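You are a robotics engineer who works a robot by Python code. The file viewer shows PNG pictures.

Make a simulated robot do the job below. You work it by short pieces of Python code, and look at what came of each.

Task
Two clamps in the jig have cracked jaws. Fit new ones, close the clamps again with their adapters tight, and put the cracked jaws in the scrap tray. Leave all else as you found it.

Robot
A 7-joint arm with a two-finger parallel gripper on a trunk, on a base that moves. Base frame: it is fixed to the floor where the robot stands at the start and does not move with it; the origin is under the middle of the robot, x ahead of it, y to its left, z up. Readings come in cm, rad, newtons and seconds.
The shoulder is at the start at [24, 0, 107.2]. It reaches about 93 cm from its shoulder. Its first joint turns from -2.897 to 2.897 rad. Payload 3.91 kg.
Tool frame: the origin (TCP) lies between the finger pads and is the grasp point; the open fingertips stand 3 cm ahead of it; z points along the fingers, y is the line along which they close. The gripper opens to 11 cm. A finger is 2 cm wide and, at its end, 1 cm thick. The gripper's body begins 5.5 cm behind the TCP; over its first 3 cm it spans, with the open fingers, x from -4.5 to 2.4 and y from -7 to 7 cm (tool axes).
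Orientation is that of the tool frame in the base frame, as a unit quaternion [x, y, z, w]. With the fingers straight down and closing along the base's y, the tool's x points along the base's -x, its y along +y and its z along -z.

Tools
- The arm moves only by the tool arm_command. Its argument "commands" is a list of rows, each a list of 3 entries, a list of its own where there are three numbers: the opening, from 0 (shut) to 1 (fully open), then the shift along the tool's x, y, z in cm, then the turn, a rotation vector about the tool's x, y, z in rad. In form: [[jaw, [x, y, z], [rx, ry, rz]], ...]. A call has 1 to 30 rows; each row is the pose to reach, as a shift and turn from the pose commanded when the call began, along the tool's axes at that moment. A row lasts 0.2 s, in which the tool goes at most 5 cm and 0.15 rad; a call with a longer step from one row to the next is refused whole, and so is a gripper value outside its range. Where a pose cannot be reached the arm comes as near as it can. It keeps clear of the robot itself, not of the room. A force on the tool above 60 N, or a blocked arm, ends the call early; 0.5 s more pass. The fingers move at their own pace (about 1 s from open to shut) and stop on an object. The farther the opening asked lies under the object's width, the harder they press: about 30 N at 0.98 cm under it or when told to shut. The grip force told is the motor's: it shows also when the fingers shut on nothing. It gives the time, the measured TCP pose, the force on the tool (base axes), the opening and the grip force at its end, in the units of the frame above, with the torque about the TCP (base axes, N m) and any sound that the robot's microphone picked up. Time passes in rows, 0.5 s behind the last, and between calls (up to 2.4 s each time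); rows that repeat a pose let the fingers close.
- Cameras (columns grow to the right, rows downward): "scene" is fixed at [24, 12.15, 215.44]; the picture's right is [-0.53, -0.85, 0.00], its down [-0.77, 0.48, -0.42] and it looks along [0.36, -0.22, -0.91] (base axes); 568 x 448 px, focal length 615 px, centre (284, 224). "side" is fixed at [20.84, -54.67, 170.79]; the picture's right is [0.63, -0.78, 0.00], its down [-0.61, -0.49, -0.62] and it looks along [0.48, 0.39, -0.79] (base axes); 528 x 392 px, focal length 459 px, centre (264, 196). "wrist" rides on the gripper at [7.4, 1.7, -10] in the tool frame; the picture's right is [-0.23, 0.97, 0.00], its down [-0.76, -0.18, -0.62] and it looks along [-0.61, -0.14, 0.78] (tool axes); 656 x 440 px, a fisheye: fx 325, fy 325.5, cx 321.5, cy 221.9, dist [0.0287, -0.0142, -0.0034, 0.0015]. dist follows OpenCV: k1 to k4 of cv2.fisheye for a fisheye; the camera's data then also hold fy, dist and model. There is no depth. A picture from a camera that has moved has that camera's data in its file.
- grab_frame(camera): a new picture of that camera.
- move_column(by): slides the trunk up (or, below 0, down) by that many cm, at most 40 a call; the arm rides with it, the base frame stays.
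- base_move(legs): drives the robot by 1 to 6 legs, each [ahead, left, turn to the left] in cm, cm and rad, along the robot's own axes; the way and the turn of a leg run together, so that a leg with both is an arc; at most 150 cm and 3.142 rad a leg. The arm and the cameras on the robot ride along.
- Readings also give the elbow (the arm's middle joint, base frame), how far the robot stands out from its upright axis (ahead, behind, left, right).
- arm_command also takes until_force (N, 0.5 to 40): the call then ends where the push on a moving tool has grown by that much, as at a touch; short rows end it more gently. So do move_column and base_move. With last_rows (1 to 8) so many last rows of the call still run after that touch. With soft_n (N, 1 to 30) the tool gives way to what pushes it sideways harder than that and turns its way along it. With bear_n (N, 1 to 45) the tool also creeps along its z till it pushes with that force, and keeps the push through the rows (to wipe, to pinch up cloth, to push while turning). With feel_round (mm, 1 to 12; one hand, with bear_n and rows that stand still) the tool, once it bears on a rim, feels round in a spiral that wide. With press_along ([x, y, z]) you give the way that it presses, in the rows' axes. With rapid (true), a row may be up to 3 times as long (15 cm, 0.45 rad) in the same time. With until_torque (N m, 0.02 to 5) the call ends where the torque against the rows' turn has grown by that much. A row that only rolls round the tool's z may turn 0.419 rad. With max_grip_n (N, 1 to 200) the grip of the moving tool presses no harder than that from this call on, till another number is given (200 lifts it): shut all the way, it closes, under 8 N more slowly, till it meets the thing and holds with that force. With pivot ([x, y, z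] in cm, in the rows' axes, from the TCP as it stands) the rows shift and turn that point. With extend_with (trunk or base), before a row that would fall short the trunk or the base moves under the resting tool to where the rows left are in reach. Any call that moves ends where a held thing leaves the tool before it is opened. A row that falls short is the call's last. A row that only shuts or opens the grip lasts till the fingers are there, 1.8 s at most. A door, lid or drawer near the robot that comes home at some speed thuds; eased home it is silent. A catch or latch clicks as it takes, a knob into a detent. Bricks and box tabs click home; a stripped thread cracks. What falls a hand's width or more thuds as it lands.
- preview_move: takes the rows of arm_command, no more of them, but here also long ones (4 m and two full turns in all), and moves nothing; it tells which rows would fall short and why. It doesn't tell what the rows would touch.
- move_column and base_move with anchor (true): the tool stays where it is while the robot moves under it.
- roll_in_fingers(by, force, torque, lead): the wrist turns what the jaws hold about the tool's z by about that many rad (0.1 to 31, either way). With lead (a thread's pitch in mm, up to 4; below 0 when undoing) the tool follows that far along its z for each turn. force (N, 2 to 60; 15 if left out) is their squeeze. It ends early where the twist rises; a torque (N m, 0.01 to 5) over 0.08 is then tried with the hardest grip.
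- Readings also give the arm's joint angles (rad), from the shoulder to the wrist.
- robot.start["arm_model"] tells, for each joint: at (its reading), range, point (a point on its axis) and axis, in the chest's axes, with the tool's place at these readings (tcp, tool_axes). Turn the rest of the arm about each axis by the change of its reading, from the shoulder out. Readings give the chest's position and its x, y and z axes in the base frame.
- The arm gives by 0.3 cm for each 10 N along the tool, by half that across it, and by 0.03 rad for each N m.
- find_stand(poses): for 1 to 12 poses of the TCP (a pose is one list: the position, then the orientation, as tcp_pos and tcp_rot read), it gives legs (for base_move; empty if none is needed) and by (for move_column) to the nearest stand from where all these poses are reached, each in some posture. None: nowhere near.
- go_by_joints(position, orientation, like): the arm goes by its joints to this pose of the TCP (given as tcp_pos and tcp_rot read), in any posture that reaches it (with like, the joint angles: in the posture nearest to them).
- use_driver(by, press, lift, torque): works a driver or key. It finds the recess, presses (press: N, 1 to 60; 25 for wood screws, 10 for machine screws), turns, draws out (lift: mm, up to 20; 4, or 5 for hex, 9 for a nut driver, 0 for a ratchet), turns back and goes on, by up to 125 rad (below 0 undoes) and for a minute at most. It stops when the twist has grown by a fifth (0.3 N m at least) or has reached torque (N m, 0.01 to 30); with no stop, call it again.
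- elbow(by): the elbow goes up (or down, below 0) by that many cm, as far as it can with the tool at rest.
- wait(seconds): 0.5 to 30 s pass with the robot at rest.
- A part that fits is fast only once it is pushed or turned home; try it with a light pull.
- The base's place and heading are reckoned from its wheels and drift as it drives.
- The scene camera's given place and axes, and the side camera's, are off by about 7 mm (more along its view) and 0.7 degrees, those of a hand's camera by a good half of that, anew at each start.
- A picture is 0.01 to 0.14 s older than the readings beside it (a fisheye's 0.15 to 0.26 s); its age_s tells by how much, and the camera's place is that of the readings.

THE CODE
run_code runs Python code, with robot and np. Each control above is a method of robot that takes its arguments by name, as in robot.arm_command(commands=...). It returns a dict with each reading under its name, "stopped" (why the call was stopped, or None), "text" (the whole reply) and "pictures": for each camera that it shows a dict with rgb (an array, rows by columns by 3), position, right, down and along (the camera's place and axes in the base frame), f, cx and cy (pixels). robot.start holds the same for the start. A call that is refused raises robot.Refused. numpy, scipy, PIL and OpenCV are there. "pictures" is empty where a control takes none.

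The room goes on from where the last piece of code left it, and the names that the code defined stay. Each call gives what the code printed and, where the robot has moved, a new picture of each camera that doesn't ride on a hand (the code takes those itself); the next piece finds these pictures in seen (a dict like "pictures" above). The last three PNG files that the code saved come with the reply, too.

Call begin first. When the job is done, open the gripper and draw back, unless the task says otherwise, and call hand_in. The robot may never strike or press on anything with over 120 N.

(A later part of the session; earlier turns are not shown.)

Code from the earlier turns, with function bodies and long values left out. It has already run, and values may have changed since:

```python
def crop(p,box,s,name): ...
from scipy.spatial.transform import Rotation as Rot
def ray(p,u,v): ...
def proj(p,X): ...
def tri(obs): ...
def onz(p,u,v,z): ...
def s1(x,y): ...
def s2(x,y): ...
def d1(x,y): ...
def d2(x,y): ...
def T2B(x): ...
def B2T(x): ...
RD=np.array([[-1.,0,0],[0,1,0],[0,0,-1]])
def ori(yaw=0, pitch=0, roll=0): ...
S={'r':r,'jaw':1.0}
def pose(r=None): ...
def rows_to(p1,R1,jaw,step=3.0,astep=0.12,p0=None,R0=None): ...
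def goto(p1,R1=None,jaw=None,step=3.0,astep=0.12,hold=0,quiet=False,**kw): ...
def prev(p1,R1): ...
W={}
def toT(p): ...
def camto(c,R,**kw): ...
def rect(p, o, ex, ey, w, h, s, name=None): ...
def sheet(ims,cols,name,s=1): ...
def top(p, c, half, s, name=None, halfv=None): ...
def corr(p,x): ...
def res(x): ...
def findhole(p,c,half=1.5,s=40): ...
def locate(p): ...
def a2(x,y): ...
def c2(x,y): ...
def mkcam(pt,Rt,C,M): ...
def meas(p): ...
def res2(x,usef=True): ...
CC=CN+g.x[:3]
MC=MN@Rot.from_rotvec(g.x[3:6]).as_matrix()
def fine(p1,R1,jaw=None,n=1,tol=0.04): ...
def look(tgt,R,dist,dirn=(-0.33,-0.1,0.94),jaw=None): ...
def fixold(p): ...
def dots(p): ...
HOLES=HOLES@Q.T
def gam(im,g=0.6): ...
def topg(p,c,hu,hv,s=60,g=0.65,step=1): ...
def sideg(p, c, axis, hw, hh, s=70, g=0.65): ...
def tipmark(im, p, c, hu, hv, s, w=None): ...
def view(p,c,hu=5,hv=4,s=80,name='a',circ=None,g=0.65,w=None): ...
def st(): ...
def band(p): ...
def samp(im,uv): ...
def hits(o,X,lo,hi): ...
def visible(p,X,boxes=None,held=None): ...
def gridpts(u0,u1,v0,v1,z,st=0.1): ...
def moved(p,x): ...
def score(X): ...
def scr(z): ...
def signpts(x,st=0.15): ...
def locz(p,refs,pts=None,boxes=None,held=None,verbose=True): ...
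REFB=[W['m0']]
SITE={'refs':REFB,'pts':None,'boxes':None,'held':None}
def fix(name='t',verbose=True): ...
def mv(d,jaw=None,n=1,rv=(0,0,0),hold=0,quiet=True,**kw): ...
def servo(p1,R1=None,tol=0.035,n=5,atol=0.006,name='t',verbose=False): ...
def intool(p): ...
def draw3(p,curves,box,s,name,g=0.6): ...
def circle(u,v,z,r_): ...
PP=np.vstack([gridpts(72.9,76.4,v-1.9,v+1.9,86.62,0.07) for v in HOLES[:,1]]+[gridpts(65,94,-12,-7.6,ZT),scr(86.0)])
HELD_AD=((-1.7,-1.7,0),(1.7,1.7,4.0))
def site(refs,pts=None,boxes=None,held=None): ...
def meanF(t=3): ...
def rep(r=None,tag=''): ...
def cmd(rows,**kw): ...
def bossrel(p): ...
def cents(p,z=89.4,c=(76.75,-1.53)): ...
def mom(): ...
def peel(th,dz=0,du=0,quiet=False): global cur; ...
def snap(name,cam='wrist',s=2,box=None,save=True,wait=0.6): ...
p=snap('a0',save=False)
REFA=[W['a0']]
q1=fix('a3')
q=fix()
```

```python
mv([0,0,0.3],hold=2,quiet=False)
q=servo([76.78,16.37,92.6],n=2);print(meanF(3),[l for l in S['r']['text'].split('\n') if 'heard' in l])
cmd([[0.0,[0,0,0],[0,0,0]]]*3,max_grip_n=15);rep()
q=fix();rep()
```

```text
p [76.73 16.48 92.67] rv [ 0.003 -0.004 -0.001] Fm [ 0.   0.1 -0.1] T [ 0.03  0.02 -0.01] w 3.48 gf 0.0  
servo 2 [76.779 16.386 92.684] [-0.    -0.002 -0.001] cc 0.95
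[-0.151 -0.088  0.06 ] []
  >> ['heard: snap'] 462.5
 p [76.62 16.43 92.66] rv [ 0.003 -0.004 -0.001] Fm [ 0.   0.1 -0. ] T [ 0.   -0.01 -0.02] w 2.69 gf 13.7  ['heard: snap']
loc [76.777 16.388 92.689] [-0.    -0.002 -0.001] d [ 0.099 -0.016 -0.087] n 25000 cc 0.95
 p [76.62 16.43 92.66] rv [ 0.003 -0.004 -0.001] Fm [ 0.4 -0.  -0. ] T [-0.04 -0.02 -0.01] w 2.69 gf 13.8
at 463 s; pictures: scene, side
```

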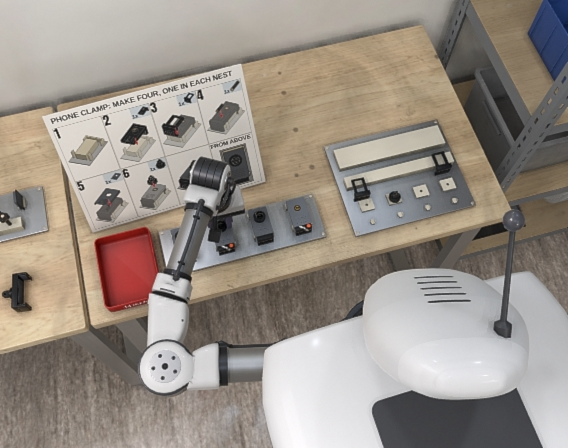

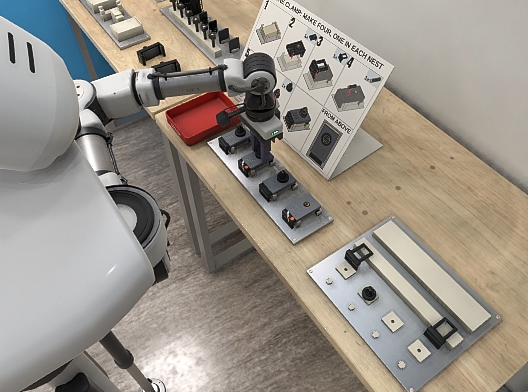

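```python
cmd([[0.32,[0,0,0],[0,0,0]]]*2);rep()
mv([0,0,0.3]);
mv([0,0,-1.1],n=11,until_force=3,quiet=False)
q=fix();rep()
```

```text
p [76.62 16.43 92.66] rv [ 0.003 -0.004 -0.001] Fm [ 0.1  0.  -0. ] T [-0.02 -0.01  0.01] w 3.49 gf 0.1  
  >> ['heard: pop'] 467.0
 p [76.73 16.41 92.42] rv [ 0.003 -0.004 -0.001] F [0.1 0.6 0.6] T [-0.03  0.01  0.01] w 3.49 gf 0.1 STOP stopped in row 10: the force on the tool changed by as much  ['heard: pop']
loc [76.797 16.39  92.305] [-0.001 -0.002 -0.001] d [ 0.098  0.036 -0.102] n 25000 cc 0.94
 p [76.73 16.41 92.42] rv [ 0.003 -0.004 -0.001] Fm [0.3 0.3 0.5] T [ 0.02  0.02 -0.04] w 3.49 gf 0.1
at 468 s; pictures: scene, side
```

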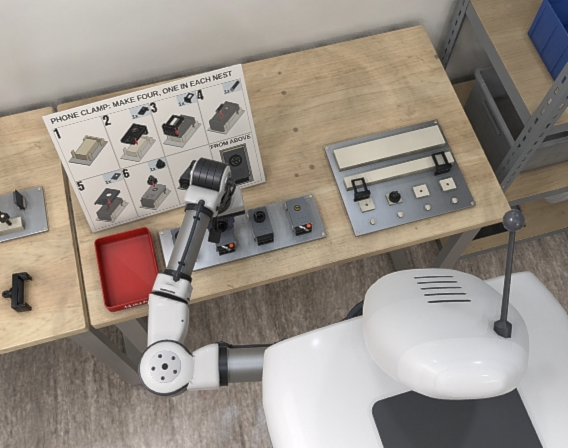

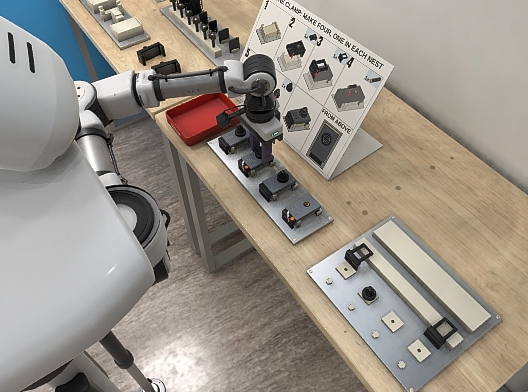

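```python
mv([0,0,-0.06],hold=3,quiet=False)
cmd([[0.0,[0,0,0],[0,0,0]]]*3,max_grip_n=30);rep()
```

```text
p [76.73 16.41 92.42] rv [ 0.003 -0.004 -0.001] Fm [ 0.6 -0.1  0.3] T [ 0.   -0.01 -0.01] w 3.49 gf 0.0  
 p [76.72 16.41 92.44] rv [ 0.003 -0.004 -0.001] Fm [ 0.1 -0.4  0.3] T [-0.01 -0.03  0.  ] w 2.64 gf 30.6
at 470 s; pictures: scene, side
```

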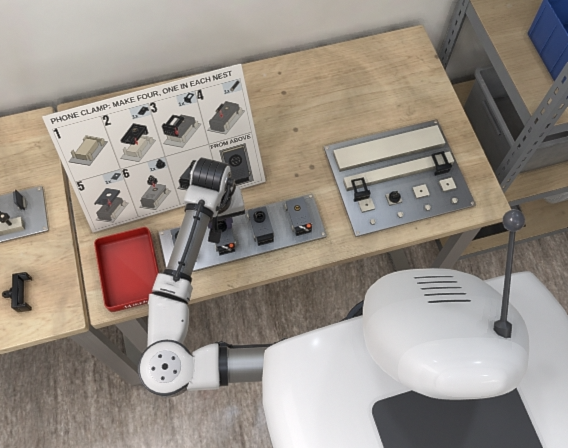

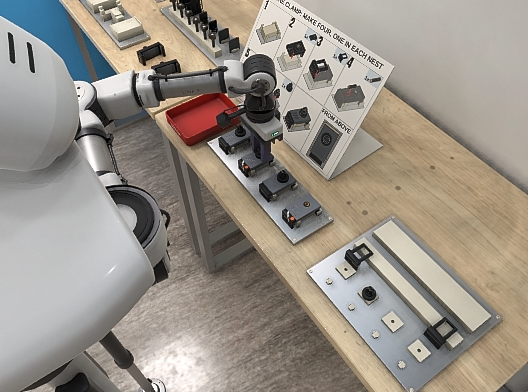

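```python
mv([0,0,-0.05],hold=2,quiet=False)
for k in range(5):
    cmd([[0.0,[0,0,0],[0,0,-0.07*i]] for i in(1,2,3)]+[[0.0,[0,0,0],[0,0,-0.21]]]*2,until_torque=1.2);rep()
```

```text
p [76.72 16.4  92.43] rv [ 0.005 -0.003 -0.001] Fm [ 0.  -0.1  2.2] T [0.03 0.04 0.  ] w 2.64 gf 30.1  
 p [76.71 16.43 92.44] rv [ 0.005 -0.003  0.208] Fm [0.2 0.1 0. ] T [-0.02  0.   -0.04] w 2.64 gf 29.9  
 p [76.72 16.43 92.44] rv [ 0.007 -0.003  0.417] Fm [-0.4  0.   2.9] T [ 0.03 -0.   -0.04] w 2.64 gf 30.6  
 p [76.72 16.42 92.44] rv [ 0.008 -0.001  0.63 ] Fm [-0.2 -0.2  2.8] T [ 0.01  0.03 -0.01] w 2.64 gf 29.9  
 p [76.7  16.42 92.44] rv [ 0.007 -0.005  0.837] Fm [ 0.7 -0.3  2.4] T [ 0.01  0.   -0.07] w 2.64 gf 30.3  
 p [76.68 16.42 92.45] rv [ 0.007 -0.005  1.046] Fm [0.3 0.3 3.1] T [ 0.02  0.12 -0.02] w 2.64 gf 30.0
at 476 s; pictures: scene, side
```

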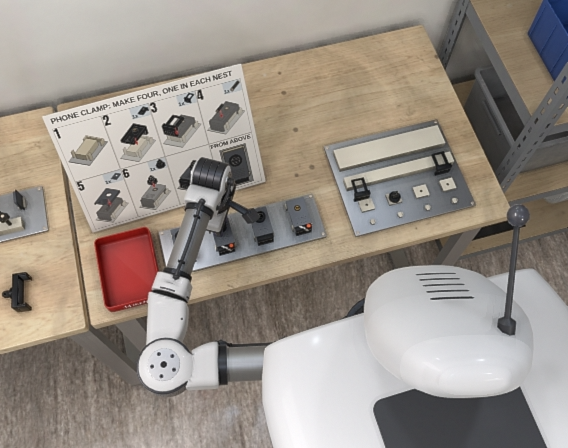

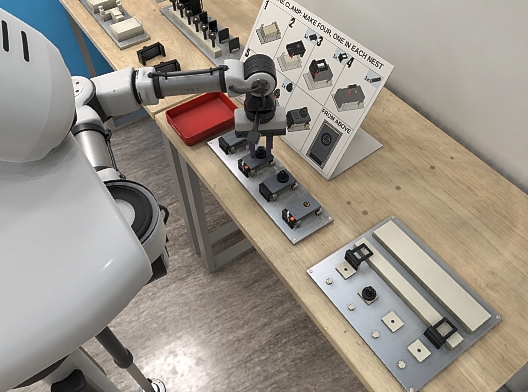

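```python
cmd([[0.34,[0,0,0],[0,0,0]]]*2);rep()
mv([0,0,0.35])
cmd([[0.34,[0,0,0],[0,0,0.35*i]] for i in(1,2,3)]);rep()
q=servo([76.78,16.37,92.5],n=3)
r=robot.roll_in_fingers(by=-22,force=15,lead=-1.27);S['r']=r;S['jaw']=0.0 if r['grip_width']<3 else r['grip_width']/11;print(r['text'])
q=fix('a4');view(q,[75.5,16.4,89.4],s=90)
```

```text
>> ['heard: snap'] 476.9
 p [76.72 16.42 92.43] rv [ 0.003 -0.006  1.05 ] Fm [-0.2  0.4  2.9] T [-0.02 -0.07 -0.01] w 3.74 gf 0.0  ['heard: snap']
 p [76.68 16.4  92.65] rv [ 0.002  0.002 -0.001] F [0.4 1.  0.4] T [ 0.04  0.02 -0.02] w 3.76 gf 0.1  
servo 2 [76.778 16.386 92.514] [-0.004 -0.     0.002] cc 0.95
time: 544.5
tcp_pos: [78.06, -6.76, 93.35]
tcp_rot: [0.779, -0.628, 0.004, -0.003]
contact_force: [0.3, 0.6, -0.4]
mean force: [0.05, -0.07, -0.17]
torque: [0.01, -0.02, -0.01]
grip_width: 4.19
gripper_force: 0.1
joint angles: [-1.433, 1.351, 1.276, 2.033, -1.491, -1.925, -2.616]
elbow: [52.71, 15.82, 101.51]
trunk travel left (down, up): [-60.1, 8.2]
robot x, y, heading: [12.16, -8.71, -0.279]
stands out: [69.0, 34.0, 41.9, 34.0]
chest position: [25.46, -12.46, 108.32]
chest axes: [[0.9613, -0.2755, 0.0], [0.2755, 0.9613, 0.0], [0.0, 0.0, 1.0]]
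fingers rolled: -14.661
strokes: 6
loc [76.897 16.264 93.278] [ 0.037 -0.013  2.074] d [ 0.315 -0.179 -0.047] n 10470 cc 0.78
at 545 s; pictures: scene, side, a.png
```

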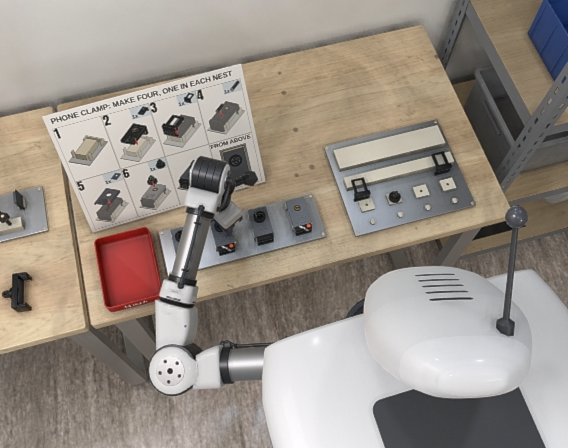

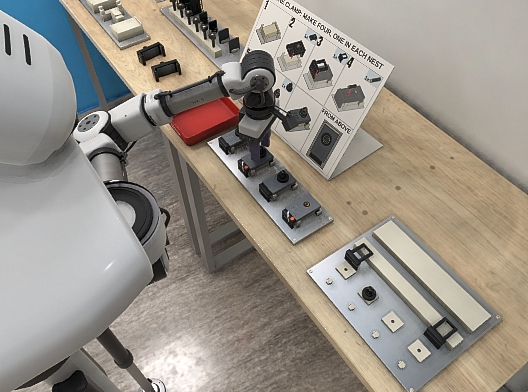

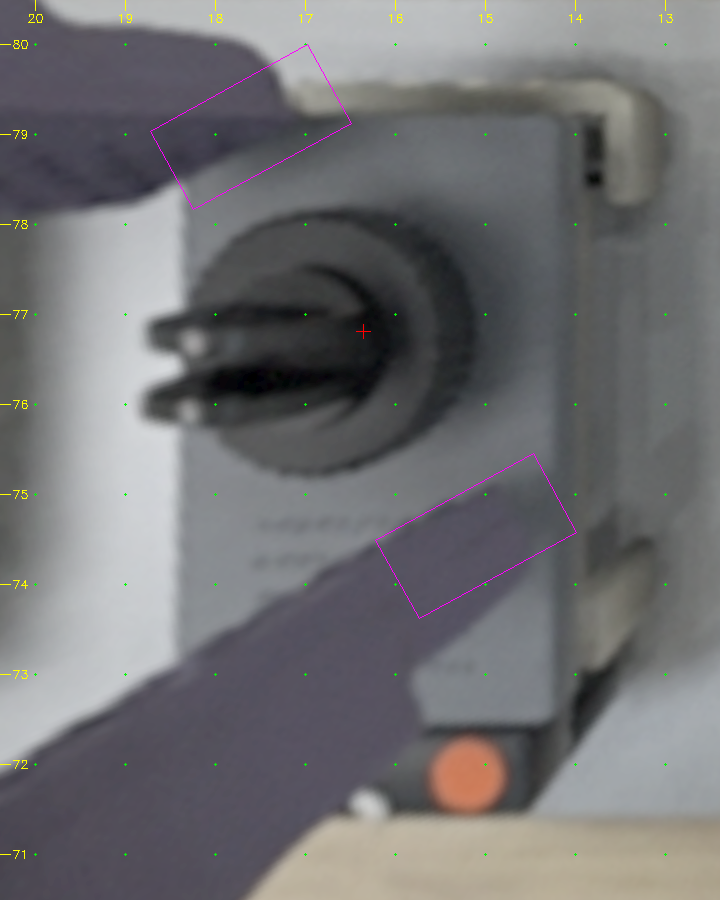

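```python
def unroll(yaw_to=0):
    p0,R0=pose();rv=Rot.from_matrix(ori(yaw_to)@R0.T).as_rotvec();n=int(np.ceil(abs(rv[2])/0.3))
    if n:cmd([[S['jaw'],[0,0,0],[0,0,-rv[2]*i/n]] for i in range(1,n+1)])
unroll()
q=servo([76.78,16.37,92.78],n=4)
view(q,[75.5,16.4,89.62],s=90,circ=[(76.78,16.37,1.35)],name='a')
r=robot.roll_in_fingers(by=-8,force=15,lead=-1.27);S['r']=r;S['jaw']=0.0 if r['grip_width']<3 else r['grip_width']/11;print(r['text'])
q=fix('a4');view(q,[75.5,16.4,89.3],s=90,name='b')
```

```text
servo 4 [76.752 16.314 92.793] [-0.003 -0.005  0.004] cc 0.95
time: 559.5
tcp_pos: [78.17, -6.91, 93.27]
tcp_rot: [0.784, -0.621, -0.001, -0.003]
contact_force: [-0.3, 0.9, -0.4]
torque: [-0.04, -0.02, 0.03]
grip_width: 2.67
gripper_force: 13.4
joint angles: [-1.475, 1.524, 1.431, 2.033, -1.587, -1.719, -2.635]
elbow: [51.48, 17.12, 108.47]
trunk travel left (down, up): [-60.1, 8.2]
robot x, y, heading: [12.16, -8.71, -0.279]
stands out: [69.1, 34.0, 42.2, 34.0]
chest position: [25.53, -12.51, 109.64]
chest axes: [[0.9613, -0.2755, 0.0], [0.2755, 0.9613, 0.0], [0.0, 0.0, 1.0]]
fingers rolled: -2.094
strokes: 2
stopped: it has come off its thread and is still held
loc [76.964 16.239 93.223] [ 0.046 -0.011  2.091] d [ 0.35  -0.117 -0.061] n 11831 cc 0.76
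at 560 s; pictures: scene, side, a.png, b.png
```

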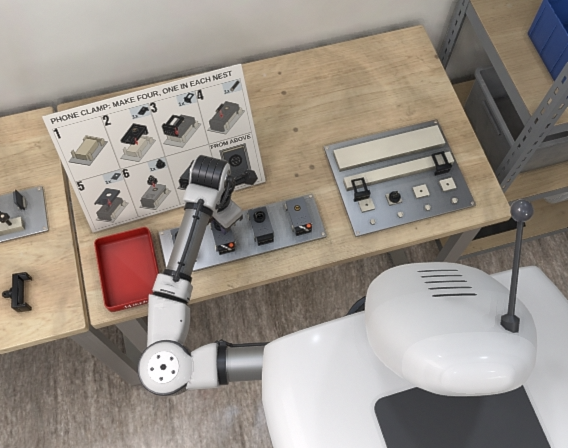

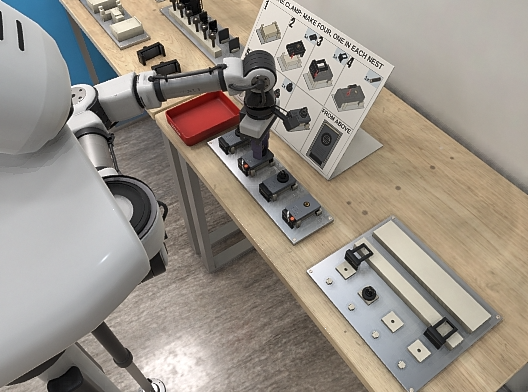

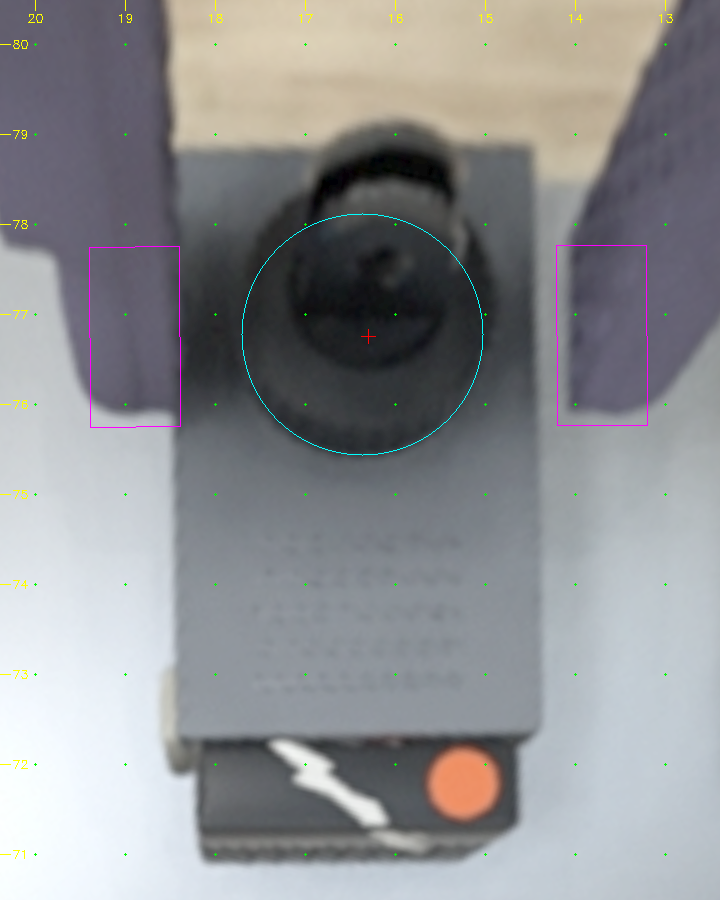

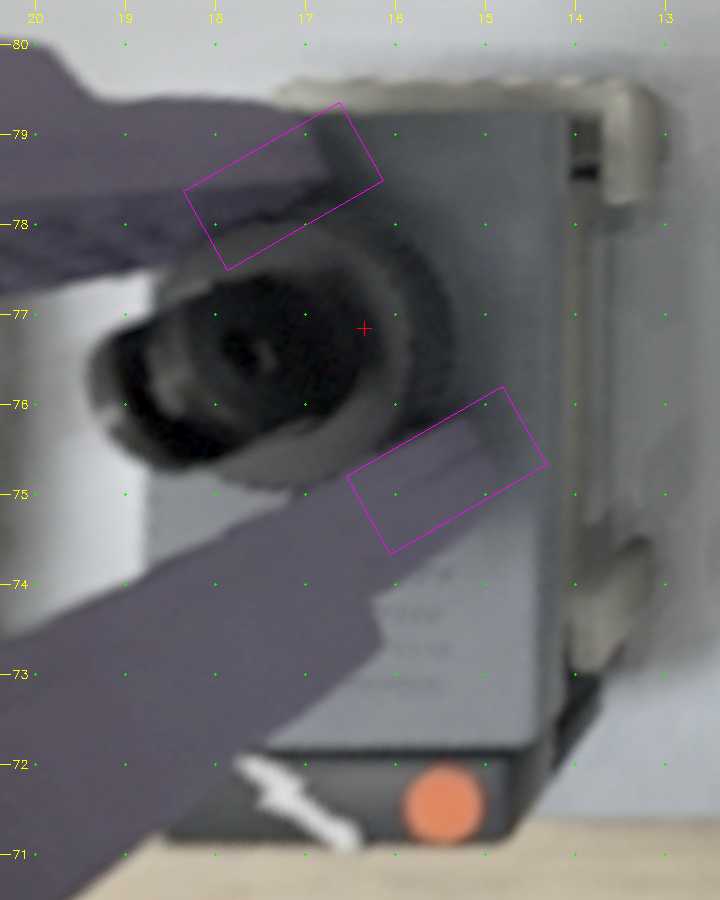

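```python
S['jaw']=0.0
mv([0,0,-0.8],n=8,until_force=2,quiet=False)
cmd([[0.34,[0,0,0],[0,0,0]]]*2);rep()
mv([0,0,0.1])
unroll(0)
q=servo([76.78,16.37,92.8],n=4);view(q,[75.5,16.4,89.3],s=90,name='a')
unroll(-1.6);rep()
cmd([[0.0,[0,0,0],[0,0,0]]]*3,max_grip_n=15);rep()
cmd([[0.0,[0,0,-0.0202*0.2*i],[0,0,-0.2*i]] for i in range(1,9)]+[[0.0,[0,0,-0.0202*1.6],[0,0,-1.6]]]*2);rep()
q=fix()
mv([0,0,0.4],n=4,hold=3,quiet=False)
q=fix('a4');view(q,[75.5,16.4,89.3],s=90,name='b')
```

```text
p [76.76 16.53 93.04] rv [ 0.006 -0.004  2.1  ] F [-1.2  0.6 -0.3] T [-0.    0.04  0.  ] w 2.64 gf 28.7 STOP stopped in row 5: the force on the tool changed by as much a 
 p [76.76 16.53 93.04] rv [ 0.006 -0.004  2.1  ] Fm [-0.3 -0.   0.1] T [-0.02  0.03  0.01] w 3.74 gf 0.0  
servo 1 [76.76  16.339 92.768] [-0.003 -0.     0.003] cc 0.96
 p [76.55 16.29 92.86] rv [ 0.004  0.001 -1.603] F [ 0.8 -0.5 -0.3] T [-0.01 -0.01 -0.02] w 3.74 gf 0.2  
 p [76.55 16.29 92.85] rv [ 0.004  0.001 -1.603] Fm [ 0.1 -0.1  0. ] T [ 0.02 -0.02 -0.01] w 2.69 gf 15.1  
 p [76.77 16.39 92.91] rv [ 0.006 -0.001 -0.001] Fm [ 0.2  0.2 -0.2] T [-0.02 -0.01  0.01] w 2.69 gf 15.0  
loc [76.825 16.343 92.852] [ 0.003  0.    -0.005] d [ 0.01  -0.    -0.046] n 25000 cc 0.96
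 p [76.83 16.34 93.34] rv [ 0.006 -0.001 -0.005] Fm [ 0.2 -0.   0.2] T [ 0.01  0.02 -0.04] w 2.69 gf 14.8  
loc [76.819 16.334 93.285] [ 0.004  0.    -0.005] d [ 0.035 -0.005 -0.009] n 25000 cc 0.97
at 575 s; pictures: scene, side, a.png, b.png
```

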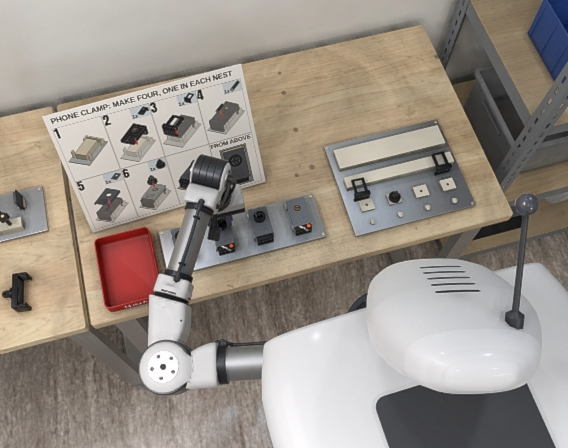

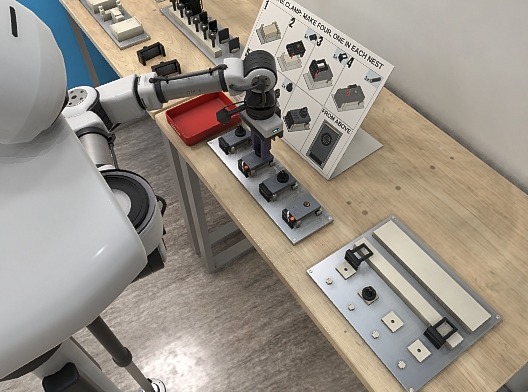

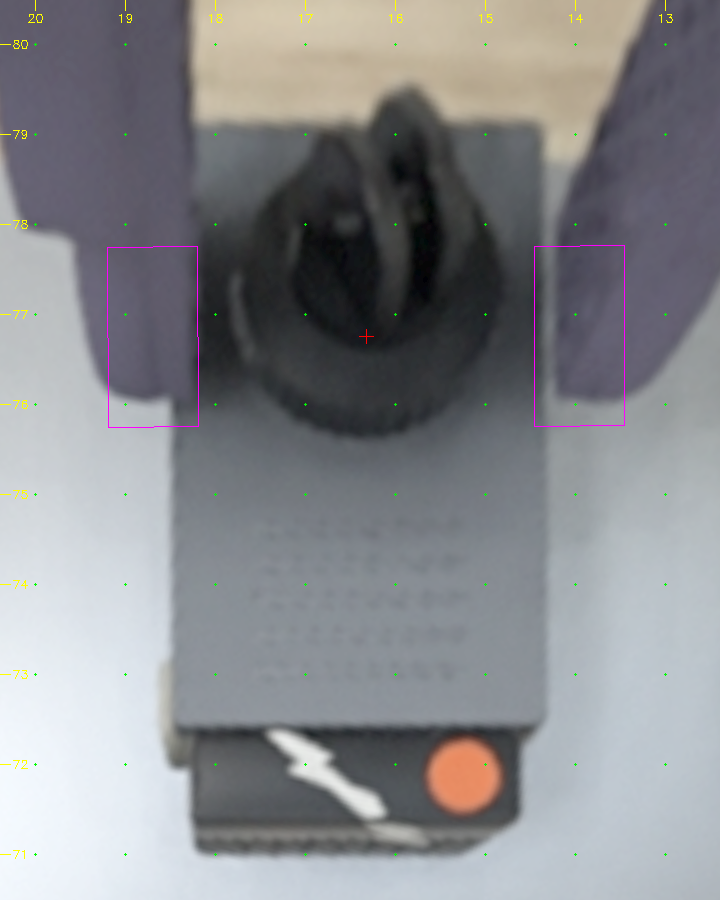

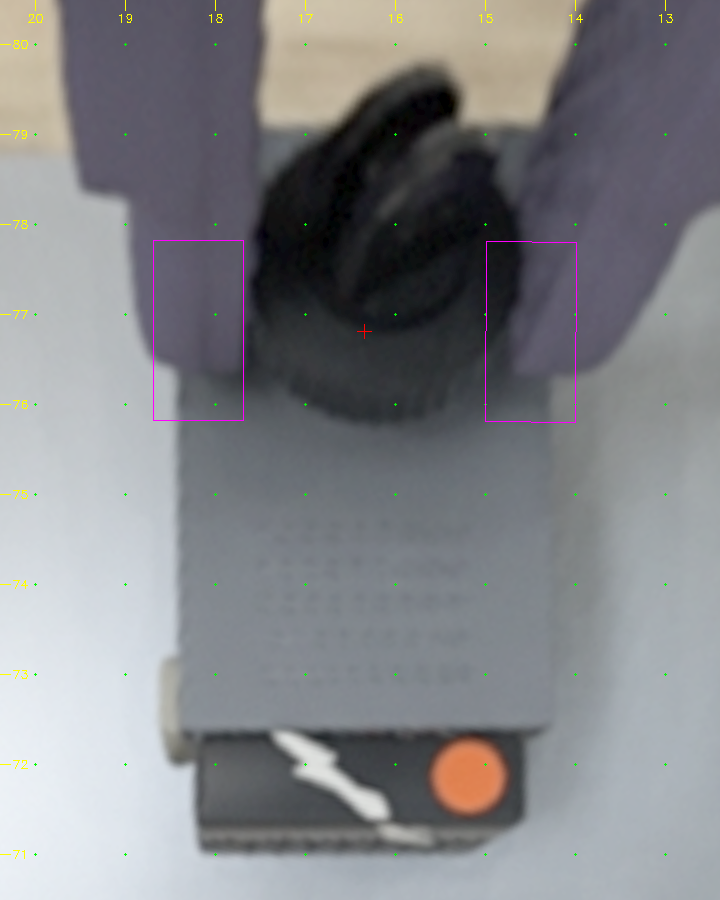

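```python
mv([0,0,1],n=2,max_grip_n=20);SITE['held']=HELD_AD
mv([2.5,0,2],n=3);q=fix('a5');print(cents(q,89.3,(76.75,16.33)))
goto([77,10,98.5],ori(),quiet=True)
goto([76,-31.5,98],ori(),quiet=True)
goto([76,-31.5,93],ori(),step=2)
p=snap('n4',save=False);p['held']=HELD_AD
sheet([draw3(intool(p),[circle(0,0,-3.15,1.35),circle(0,0,-2.45,1.35)],(270,130,370,230),8,None),view(p,[75.5,-31.5,86.62],hu=4,circ=[(74.665,-31.49,0.35)],s=100,name=None)],2,'a')
print(onz(p,*findhole(p,HOLES[2]),86.62))
```

```text
loc [79.413 16.302 96.321] [ 0.008  0.004 -0.007] d [0.031 0.012 0.007] n 25000 cc 0.87
(array([76.801, 16.339]), array([-0.015,  0.017]), np.float64(0.7225009745497872))
 p [ 75.94 -31.57  92.99] rv [0.002 0.002 0.005] F [ 0.1  0.2 -0.2] T [ 0.02 -0.    0.04] w 2.68 gf 18.1  
[ 74.656 -31.558  86.62 ]
at 583 s; pictures: scene, side, a.png
```

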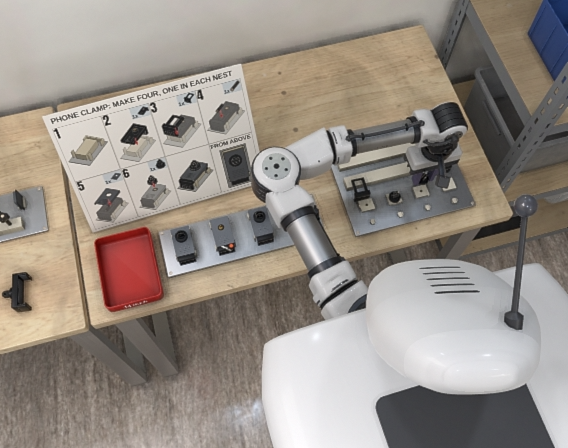

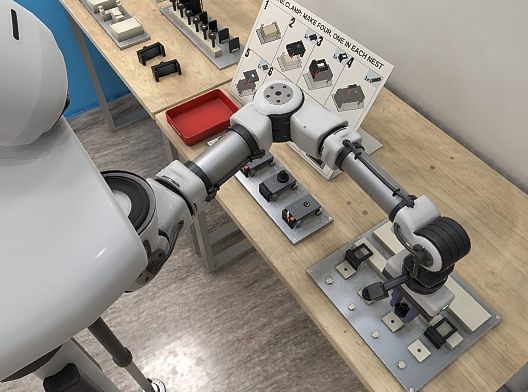

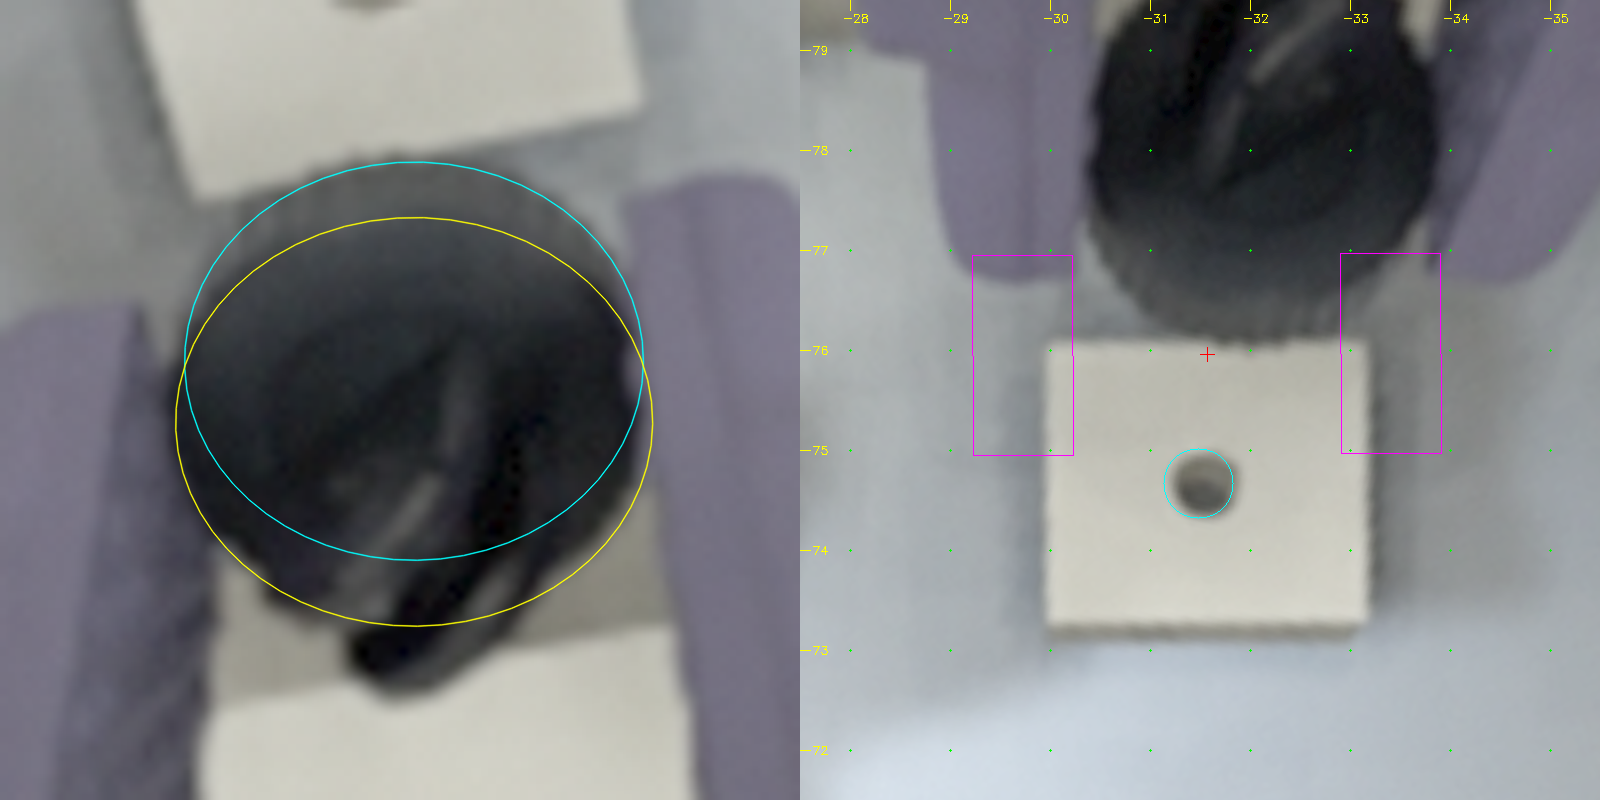

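```python
REFP3=[W['n4']];BOXP=[((76,-21.5,86),(82,-15,90)),((72.9,-26.5,86),(76.4,-23,89.6))]
site(REFP3,PP,BOXP,HELD_AD)
q=servo([74.68,-31.53,90.9],tol=0.025,n=6)
mv([0,0,-1.4],n=14,until_force=2.5,quiet=False)
q=fix('n5')
mv([0,0.3,0],n=6,until_force=2,quiet=False);q=fix()
print(S['r']['trunk travel left (down, up)'],S['r']['chest position'])
```

```text
servo 1 [ 74.657 -31.531  90.928] [0.004 0.001 0.005] cc 0.96
 p [ 74.79 -31.55  89.98] rv [0.002 0.002 0.005] F [ 0.6 -0.1 -0.3] T [-0.03  0.01 -0.05] w 2.68 gf 17.6 STOP stopped in row 10: the force on the tool changed by as much  
loc [ 74.687 -31.525  90.105] [ 0.004 -0.001  0.005] d [-0.08  -0.004  0.086] n 7113 cc 0.96
 p [ 74.79 -31.55  89.99] rv [0.002 0.002 0.005] F [ 0.  -0.8 -0.6] T [-0.02 -0.03 -0.01] w 2.68 gf 17.7 STOP stopped in row 3: the force on the tool changed by as much a 
loc [ 74.694 -31.516  90.203] [ 0.005 -0.     0.005] d [-0.165 -0.043  0.04 ] n 7381 cc 0.94
[-62.4, 5.8] [25.53, -12.47, 111.0]
at 590 s; pictures: scene, side
```

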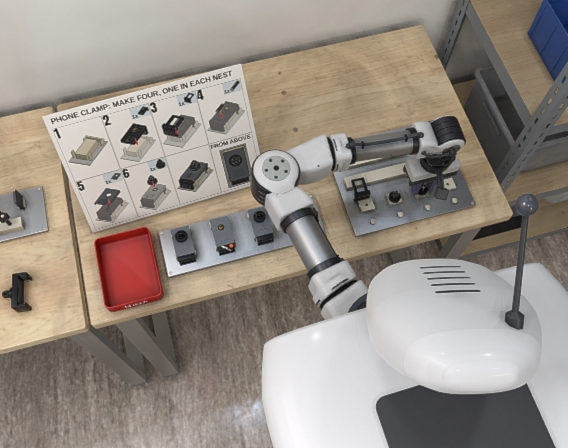

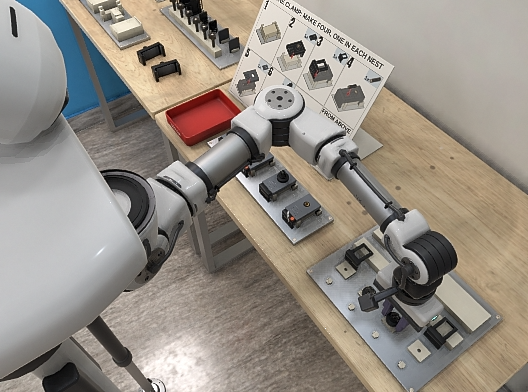

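```python
mv([0,-0.03,-0.7],n=10,until_force=5,quiet=False);q=fix('n5')
view(q,[75.5,-31.5,86.62],hu=4,circ=[(74.655,-31.555,1.35)],s=100,name='b')
```

```text
p [ 74.68 -31.53  89.79] rv [0.002 0.    0.005] F [0.7 0.2 0.7] T [ 0.01 -0.02  0.04] w 2.68 gf 17.5 STOP stopped in row 9: the force on the tool changed by as much a 
loc [ 74.686 -31.584  89.803] [ 0.004 -0.001  0.005] d [0.002 0.008 0.01 ] n 6793 cc 0.96
at 593 s; pictures: scene, side, b.png
```

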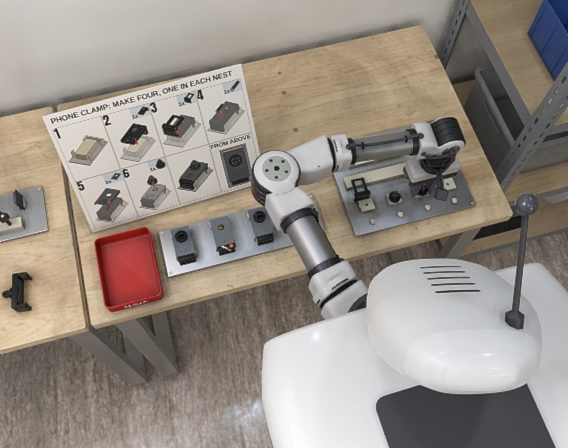

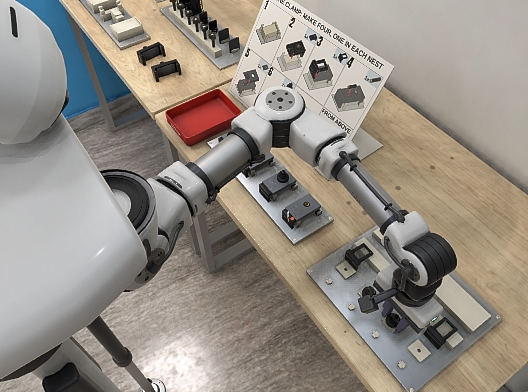

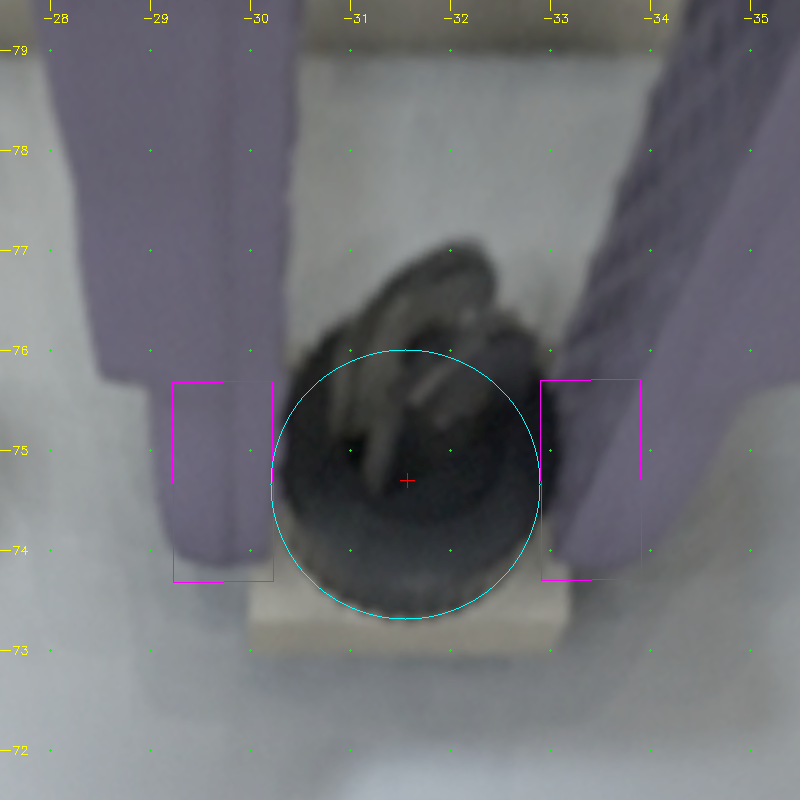

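```python
cmd([[0.33,[0,0,0],[0,0,0]]]*2);rep()
mv([0,0,4],n=3);q=fix('n6');mv([0,0,4],n=2)
goto([76,-1.53,98],ori(),jaw=0.48,quiet=True)
goto([76,-1.53,94],ori(),quiet=True)
site(REFB)
q=servo([76.3,-1.53,91.68],n=4)
cmd([[0.0,[0,0,0],[0,0,0]]]*3,max_grip_n=200);rep()
SITE['held']=((-3,-2.3,2),(4.2,2.3,3.4))
q0=fix('cB0')
PIV=np.array([76.3,-1.53,88.15]);cur=q0['tool'][0].copy()
def rock(th,dz=0,dv=0,quiet=False):
    global cur
    new=PIV+Rot.from_rotvec([th,0,0]).apply(cur-PIV)+[0,dv,dz]
    r=mv(new-cur,rv=[th,0,0],n=2,hold=4,quiet=quiet);cur=new;PIV[2]+=dz;PIV[1]+=dv;return r
for k in range(6):
    r=rock(0.02,dz=0.036)
    if 'heard' in r['text'] or np.linalg.norm(r['mean force'])>8 or abs(B2T(r['torque'])[0])>0.5:break
q1=fix('cB1')
sheet([draw3(x,[],(220,10,420,240),3.5,None) for x in(q0,q1)],2,'b')
```

```text
p [ 74.68 -31.53  89.79] rv [0.002 0.002 0.005] Fm [ 0.2 -0.1  0.1] T [ 0.03  0.03 -0.02] w 3.67 gf 0.1  
loc [ 74.799 -31.582  93.837] [0.002 0.002 0.005] d [-0.091  0.055  0.073] n 11031 cc 0.88
servo 3 [76.317 -1.52  91.678] [-0.001 -0.002 -0.002] cc 0.94
 p [76.29 -1.58 91.63] rv [-0.002 -0.002 -0.001] Fm [-0.2 -0.3 -0.1] T [ 0.03  0.02 -0.03] w 4.17 gf 29.8  
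loc [76.326 -1.516 91.675] [-0.002 -0.002 -0.   ] d [0.018 0.03  0.068] n 18630 cc 0.94
 p [76.45 -1.65 91.56] rv [ 0.02  -0.001 -0.003] Fm [ 0.  -0.7  0.3] T [-0.05  0.02 -0.01] w 4.17 gf 30.2  
 p [76.41 -1.89 91.69] rv [ 0.042  0.    -0.005] Fm [-0.  -0.5 -0.7] T [-0.02  0.   -0.02] w 4.17 gf 30.2  
 p [76.47 -1.83 91.71] rv [ 0.053 -0.004 -0.001] Fm [-0.4 -3.1 -0.1] T [-0.17  0.04 -0.06] w 4.17 gf 29.8  
  >> ['heard: pop'] 610.8
 p [76.36 -1.77 91.75] rv [ 0.082 -0.006 -0.001] Fm [ 0.3 -0.1 -0.3] T [-0.03  0.    0.01] w 4.17 gf 29.5  ['heard: pop']
loc [76.282 -1.748 91.795] [ 0.078 -0.007 -0.002] d [-0.078  0.038  0.094] n 20702 cc 0.95
at 611 s; pictures: scene, side, b.png
```

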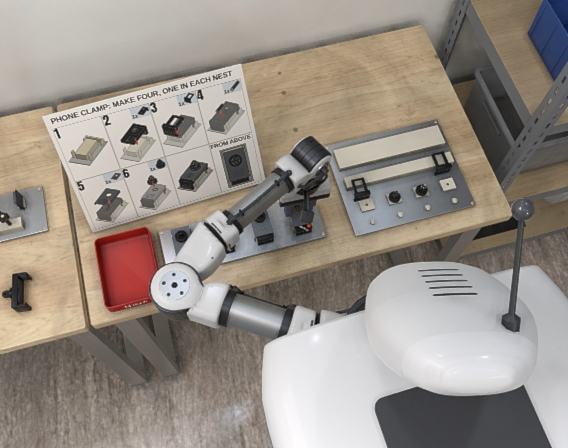

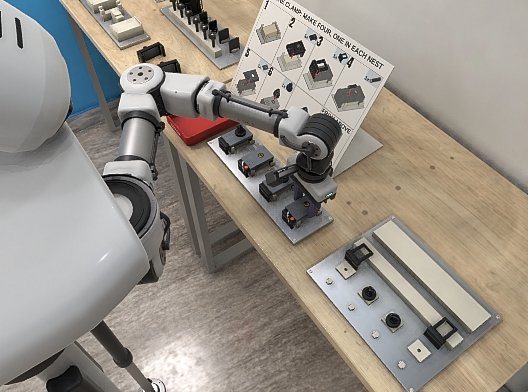

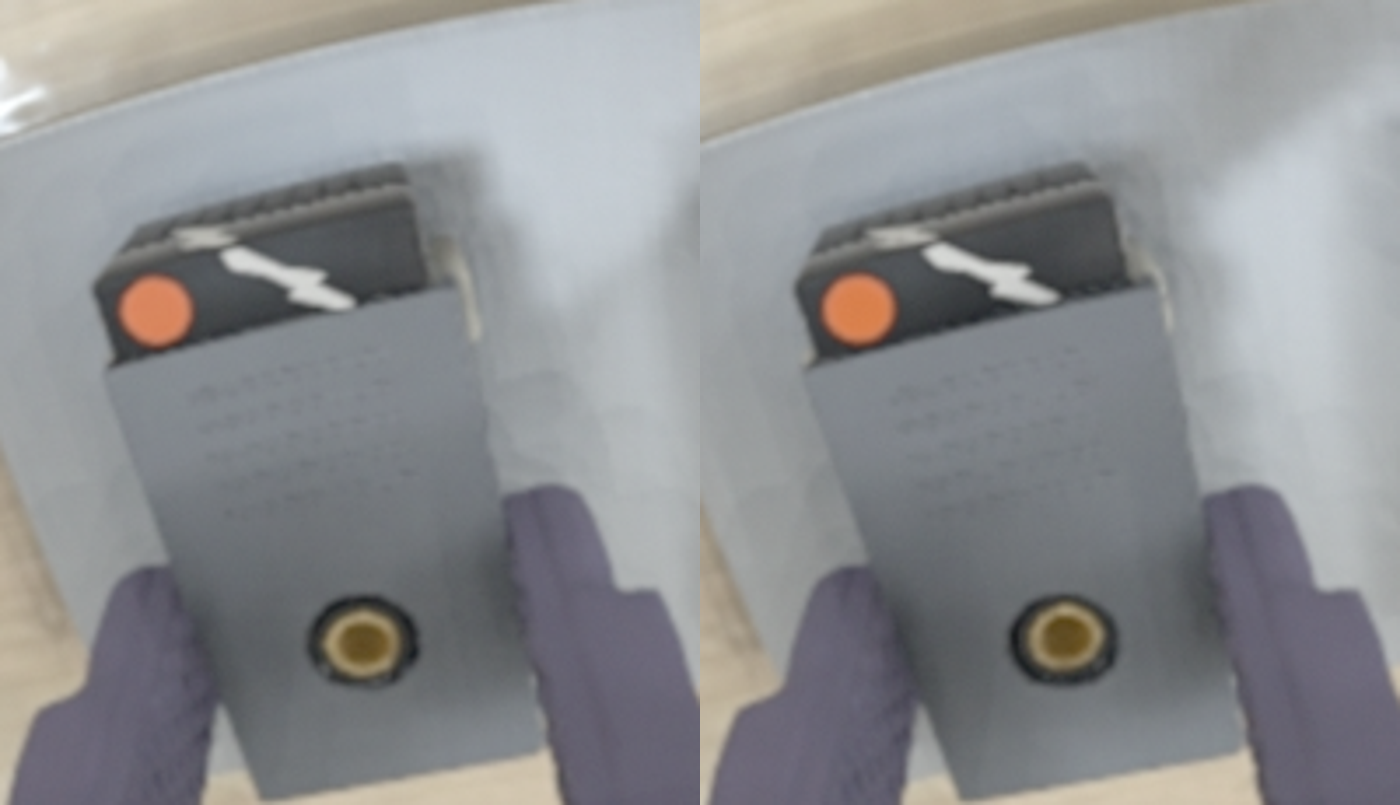

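```python
rock(-0.03,dz=0.2);rock(-0.03,dz=0.2);rock(-0.02,dz=0.2)
q1=fix('cB1')
mv([0,0,1.2],n=6,until_force=3,max_grip_n=15,quiet=False)
q2=fix('cB2')
sheet([draw3(x,[],(220,10,420,240),3.5,None) for x in(q1,q2)],2,'b')
```

```text
p [76.36 -1.82 92.  ] rv [ 0.051 -0.004 -0.003] Fm [ 0.5 -0.1 -0. ] T [-0.   -0.03  0.01] w 4.17 gf 30.0  
 p [76.32 -1.59 92.2 ] rv [ 0.02   0.003 -0.005] Fm [-0.1  0.   0.3] T [-0.01 -0.03  0.01] w 4.17 gf 29.8  
 p [76.4  -1.53 92.25] rv [ 0.002  0.    -0.005] Fm [ 0.  -0.1 -0. ] T [-0.02 -0.04 -0.04] w 4.17 gf 30.0  
loc [76.294 -1.476 92.415] [ 0.    -0.004 -0.002] d [-0.023  0.023  0.082] n 20323 cc 0.96
 p [76.38 -1.58 93.41] rv [ 0.002  0.    -0.005] F [-0.8 -0.4  0.4] T [-0.02  0.   -0.02] w 4.2 gf 16.0  
loc [76.336 -1.506 93.549] [ 0.001 -0.003 -0.002] d [-0.064  0.038  0.148] n 23968 cc 0.97
at 618 s; pictures: scene, side, b.png
```

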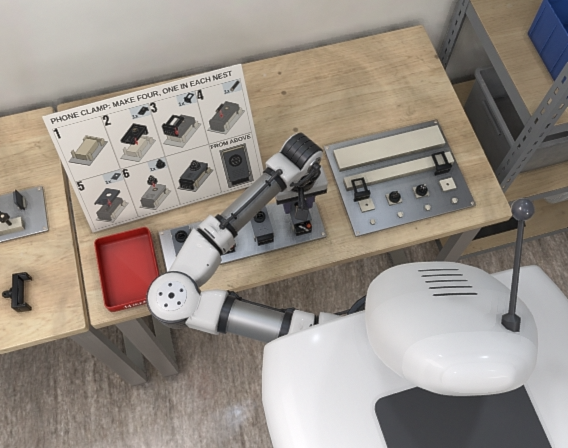

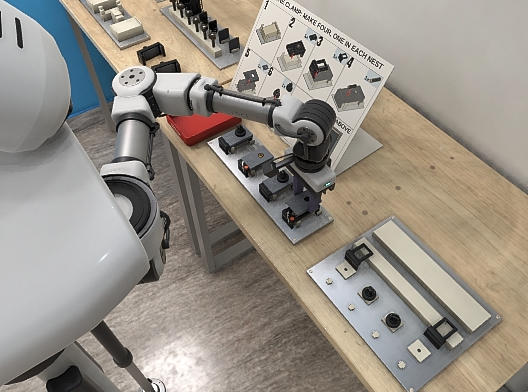

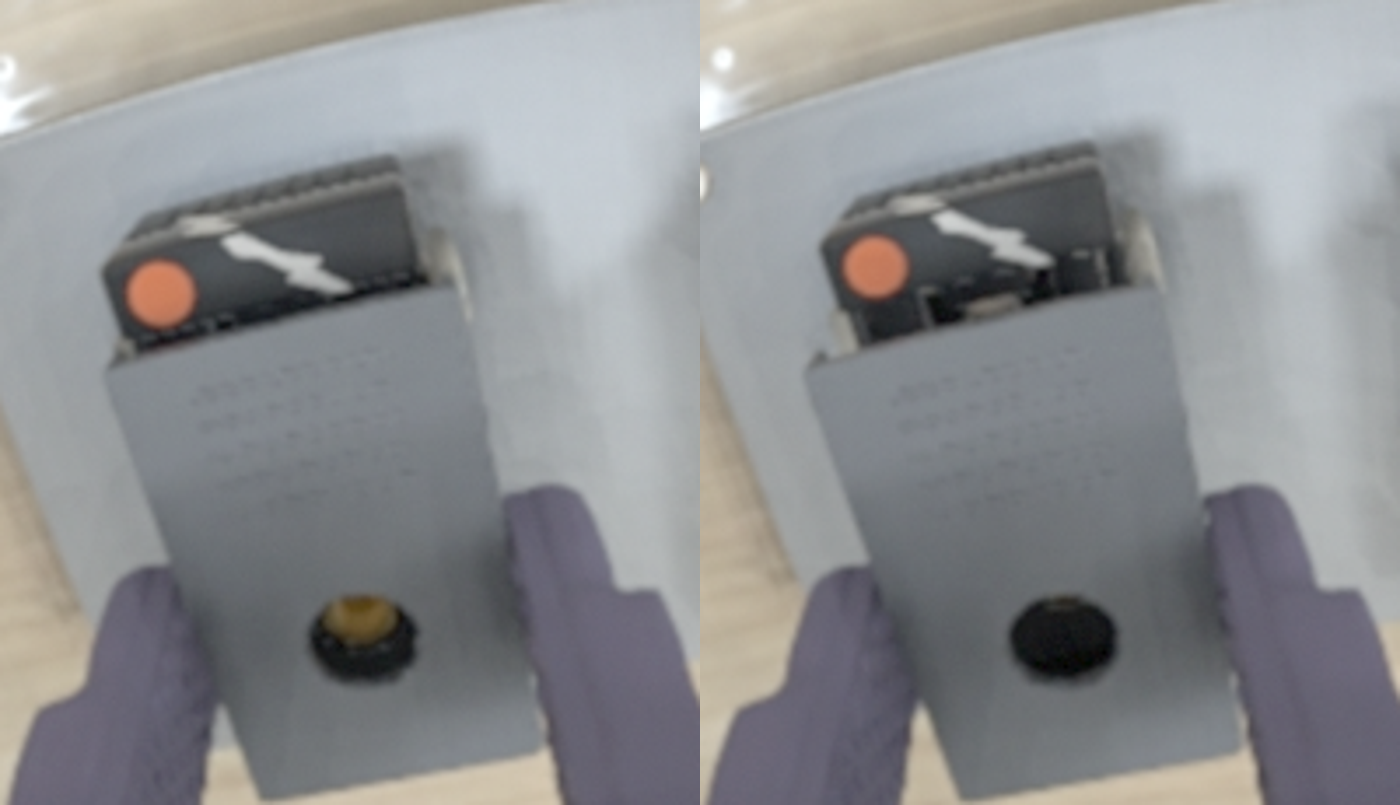

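```python
CVB_GRIP=W['cB0']['tool']
mv([0,0,4],n=3)
goto([88.3,-24,97],ori(),quiet=True)
goto([88.3,-24,92],ori(),step=2,quiet=True)
fine([88.3,-24,91.4],ori())
p=snap('t',save=False)
mv([0,0,-1.5],n=12,until_force=2.5,quiet=False)
p=snap('cvB_put',save=False);print(p['tool'][0]);view(p,[87.5,-24,88.3],s=80)
```

```text
p [ 88.19 -24.02  90.75] rv [0.004 0.003 0.003] F [ 0.9 -0.5  0.2] T [-0.01 -0.    0.02] w 4.2 gf 16.4 STOP stopped in row 9: the force on the tool changed by as much a 
[ 88.173 -24.033  90.753]
at 627 s; pictures: scene, side, a.png
```

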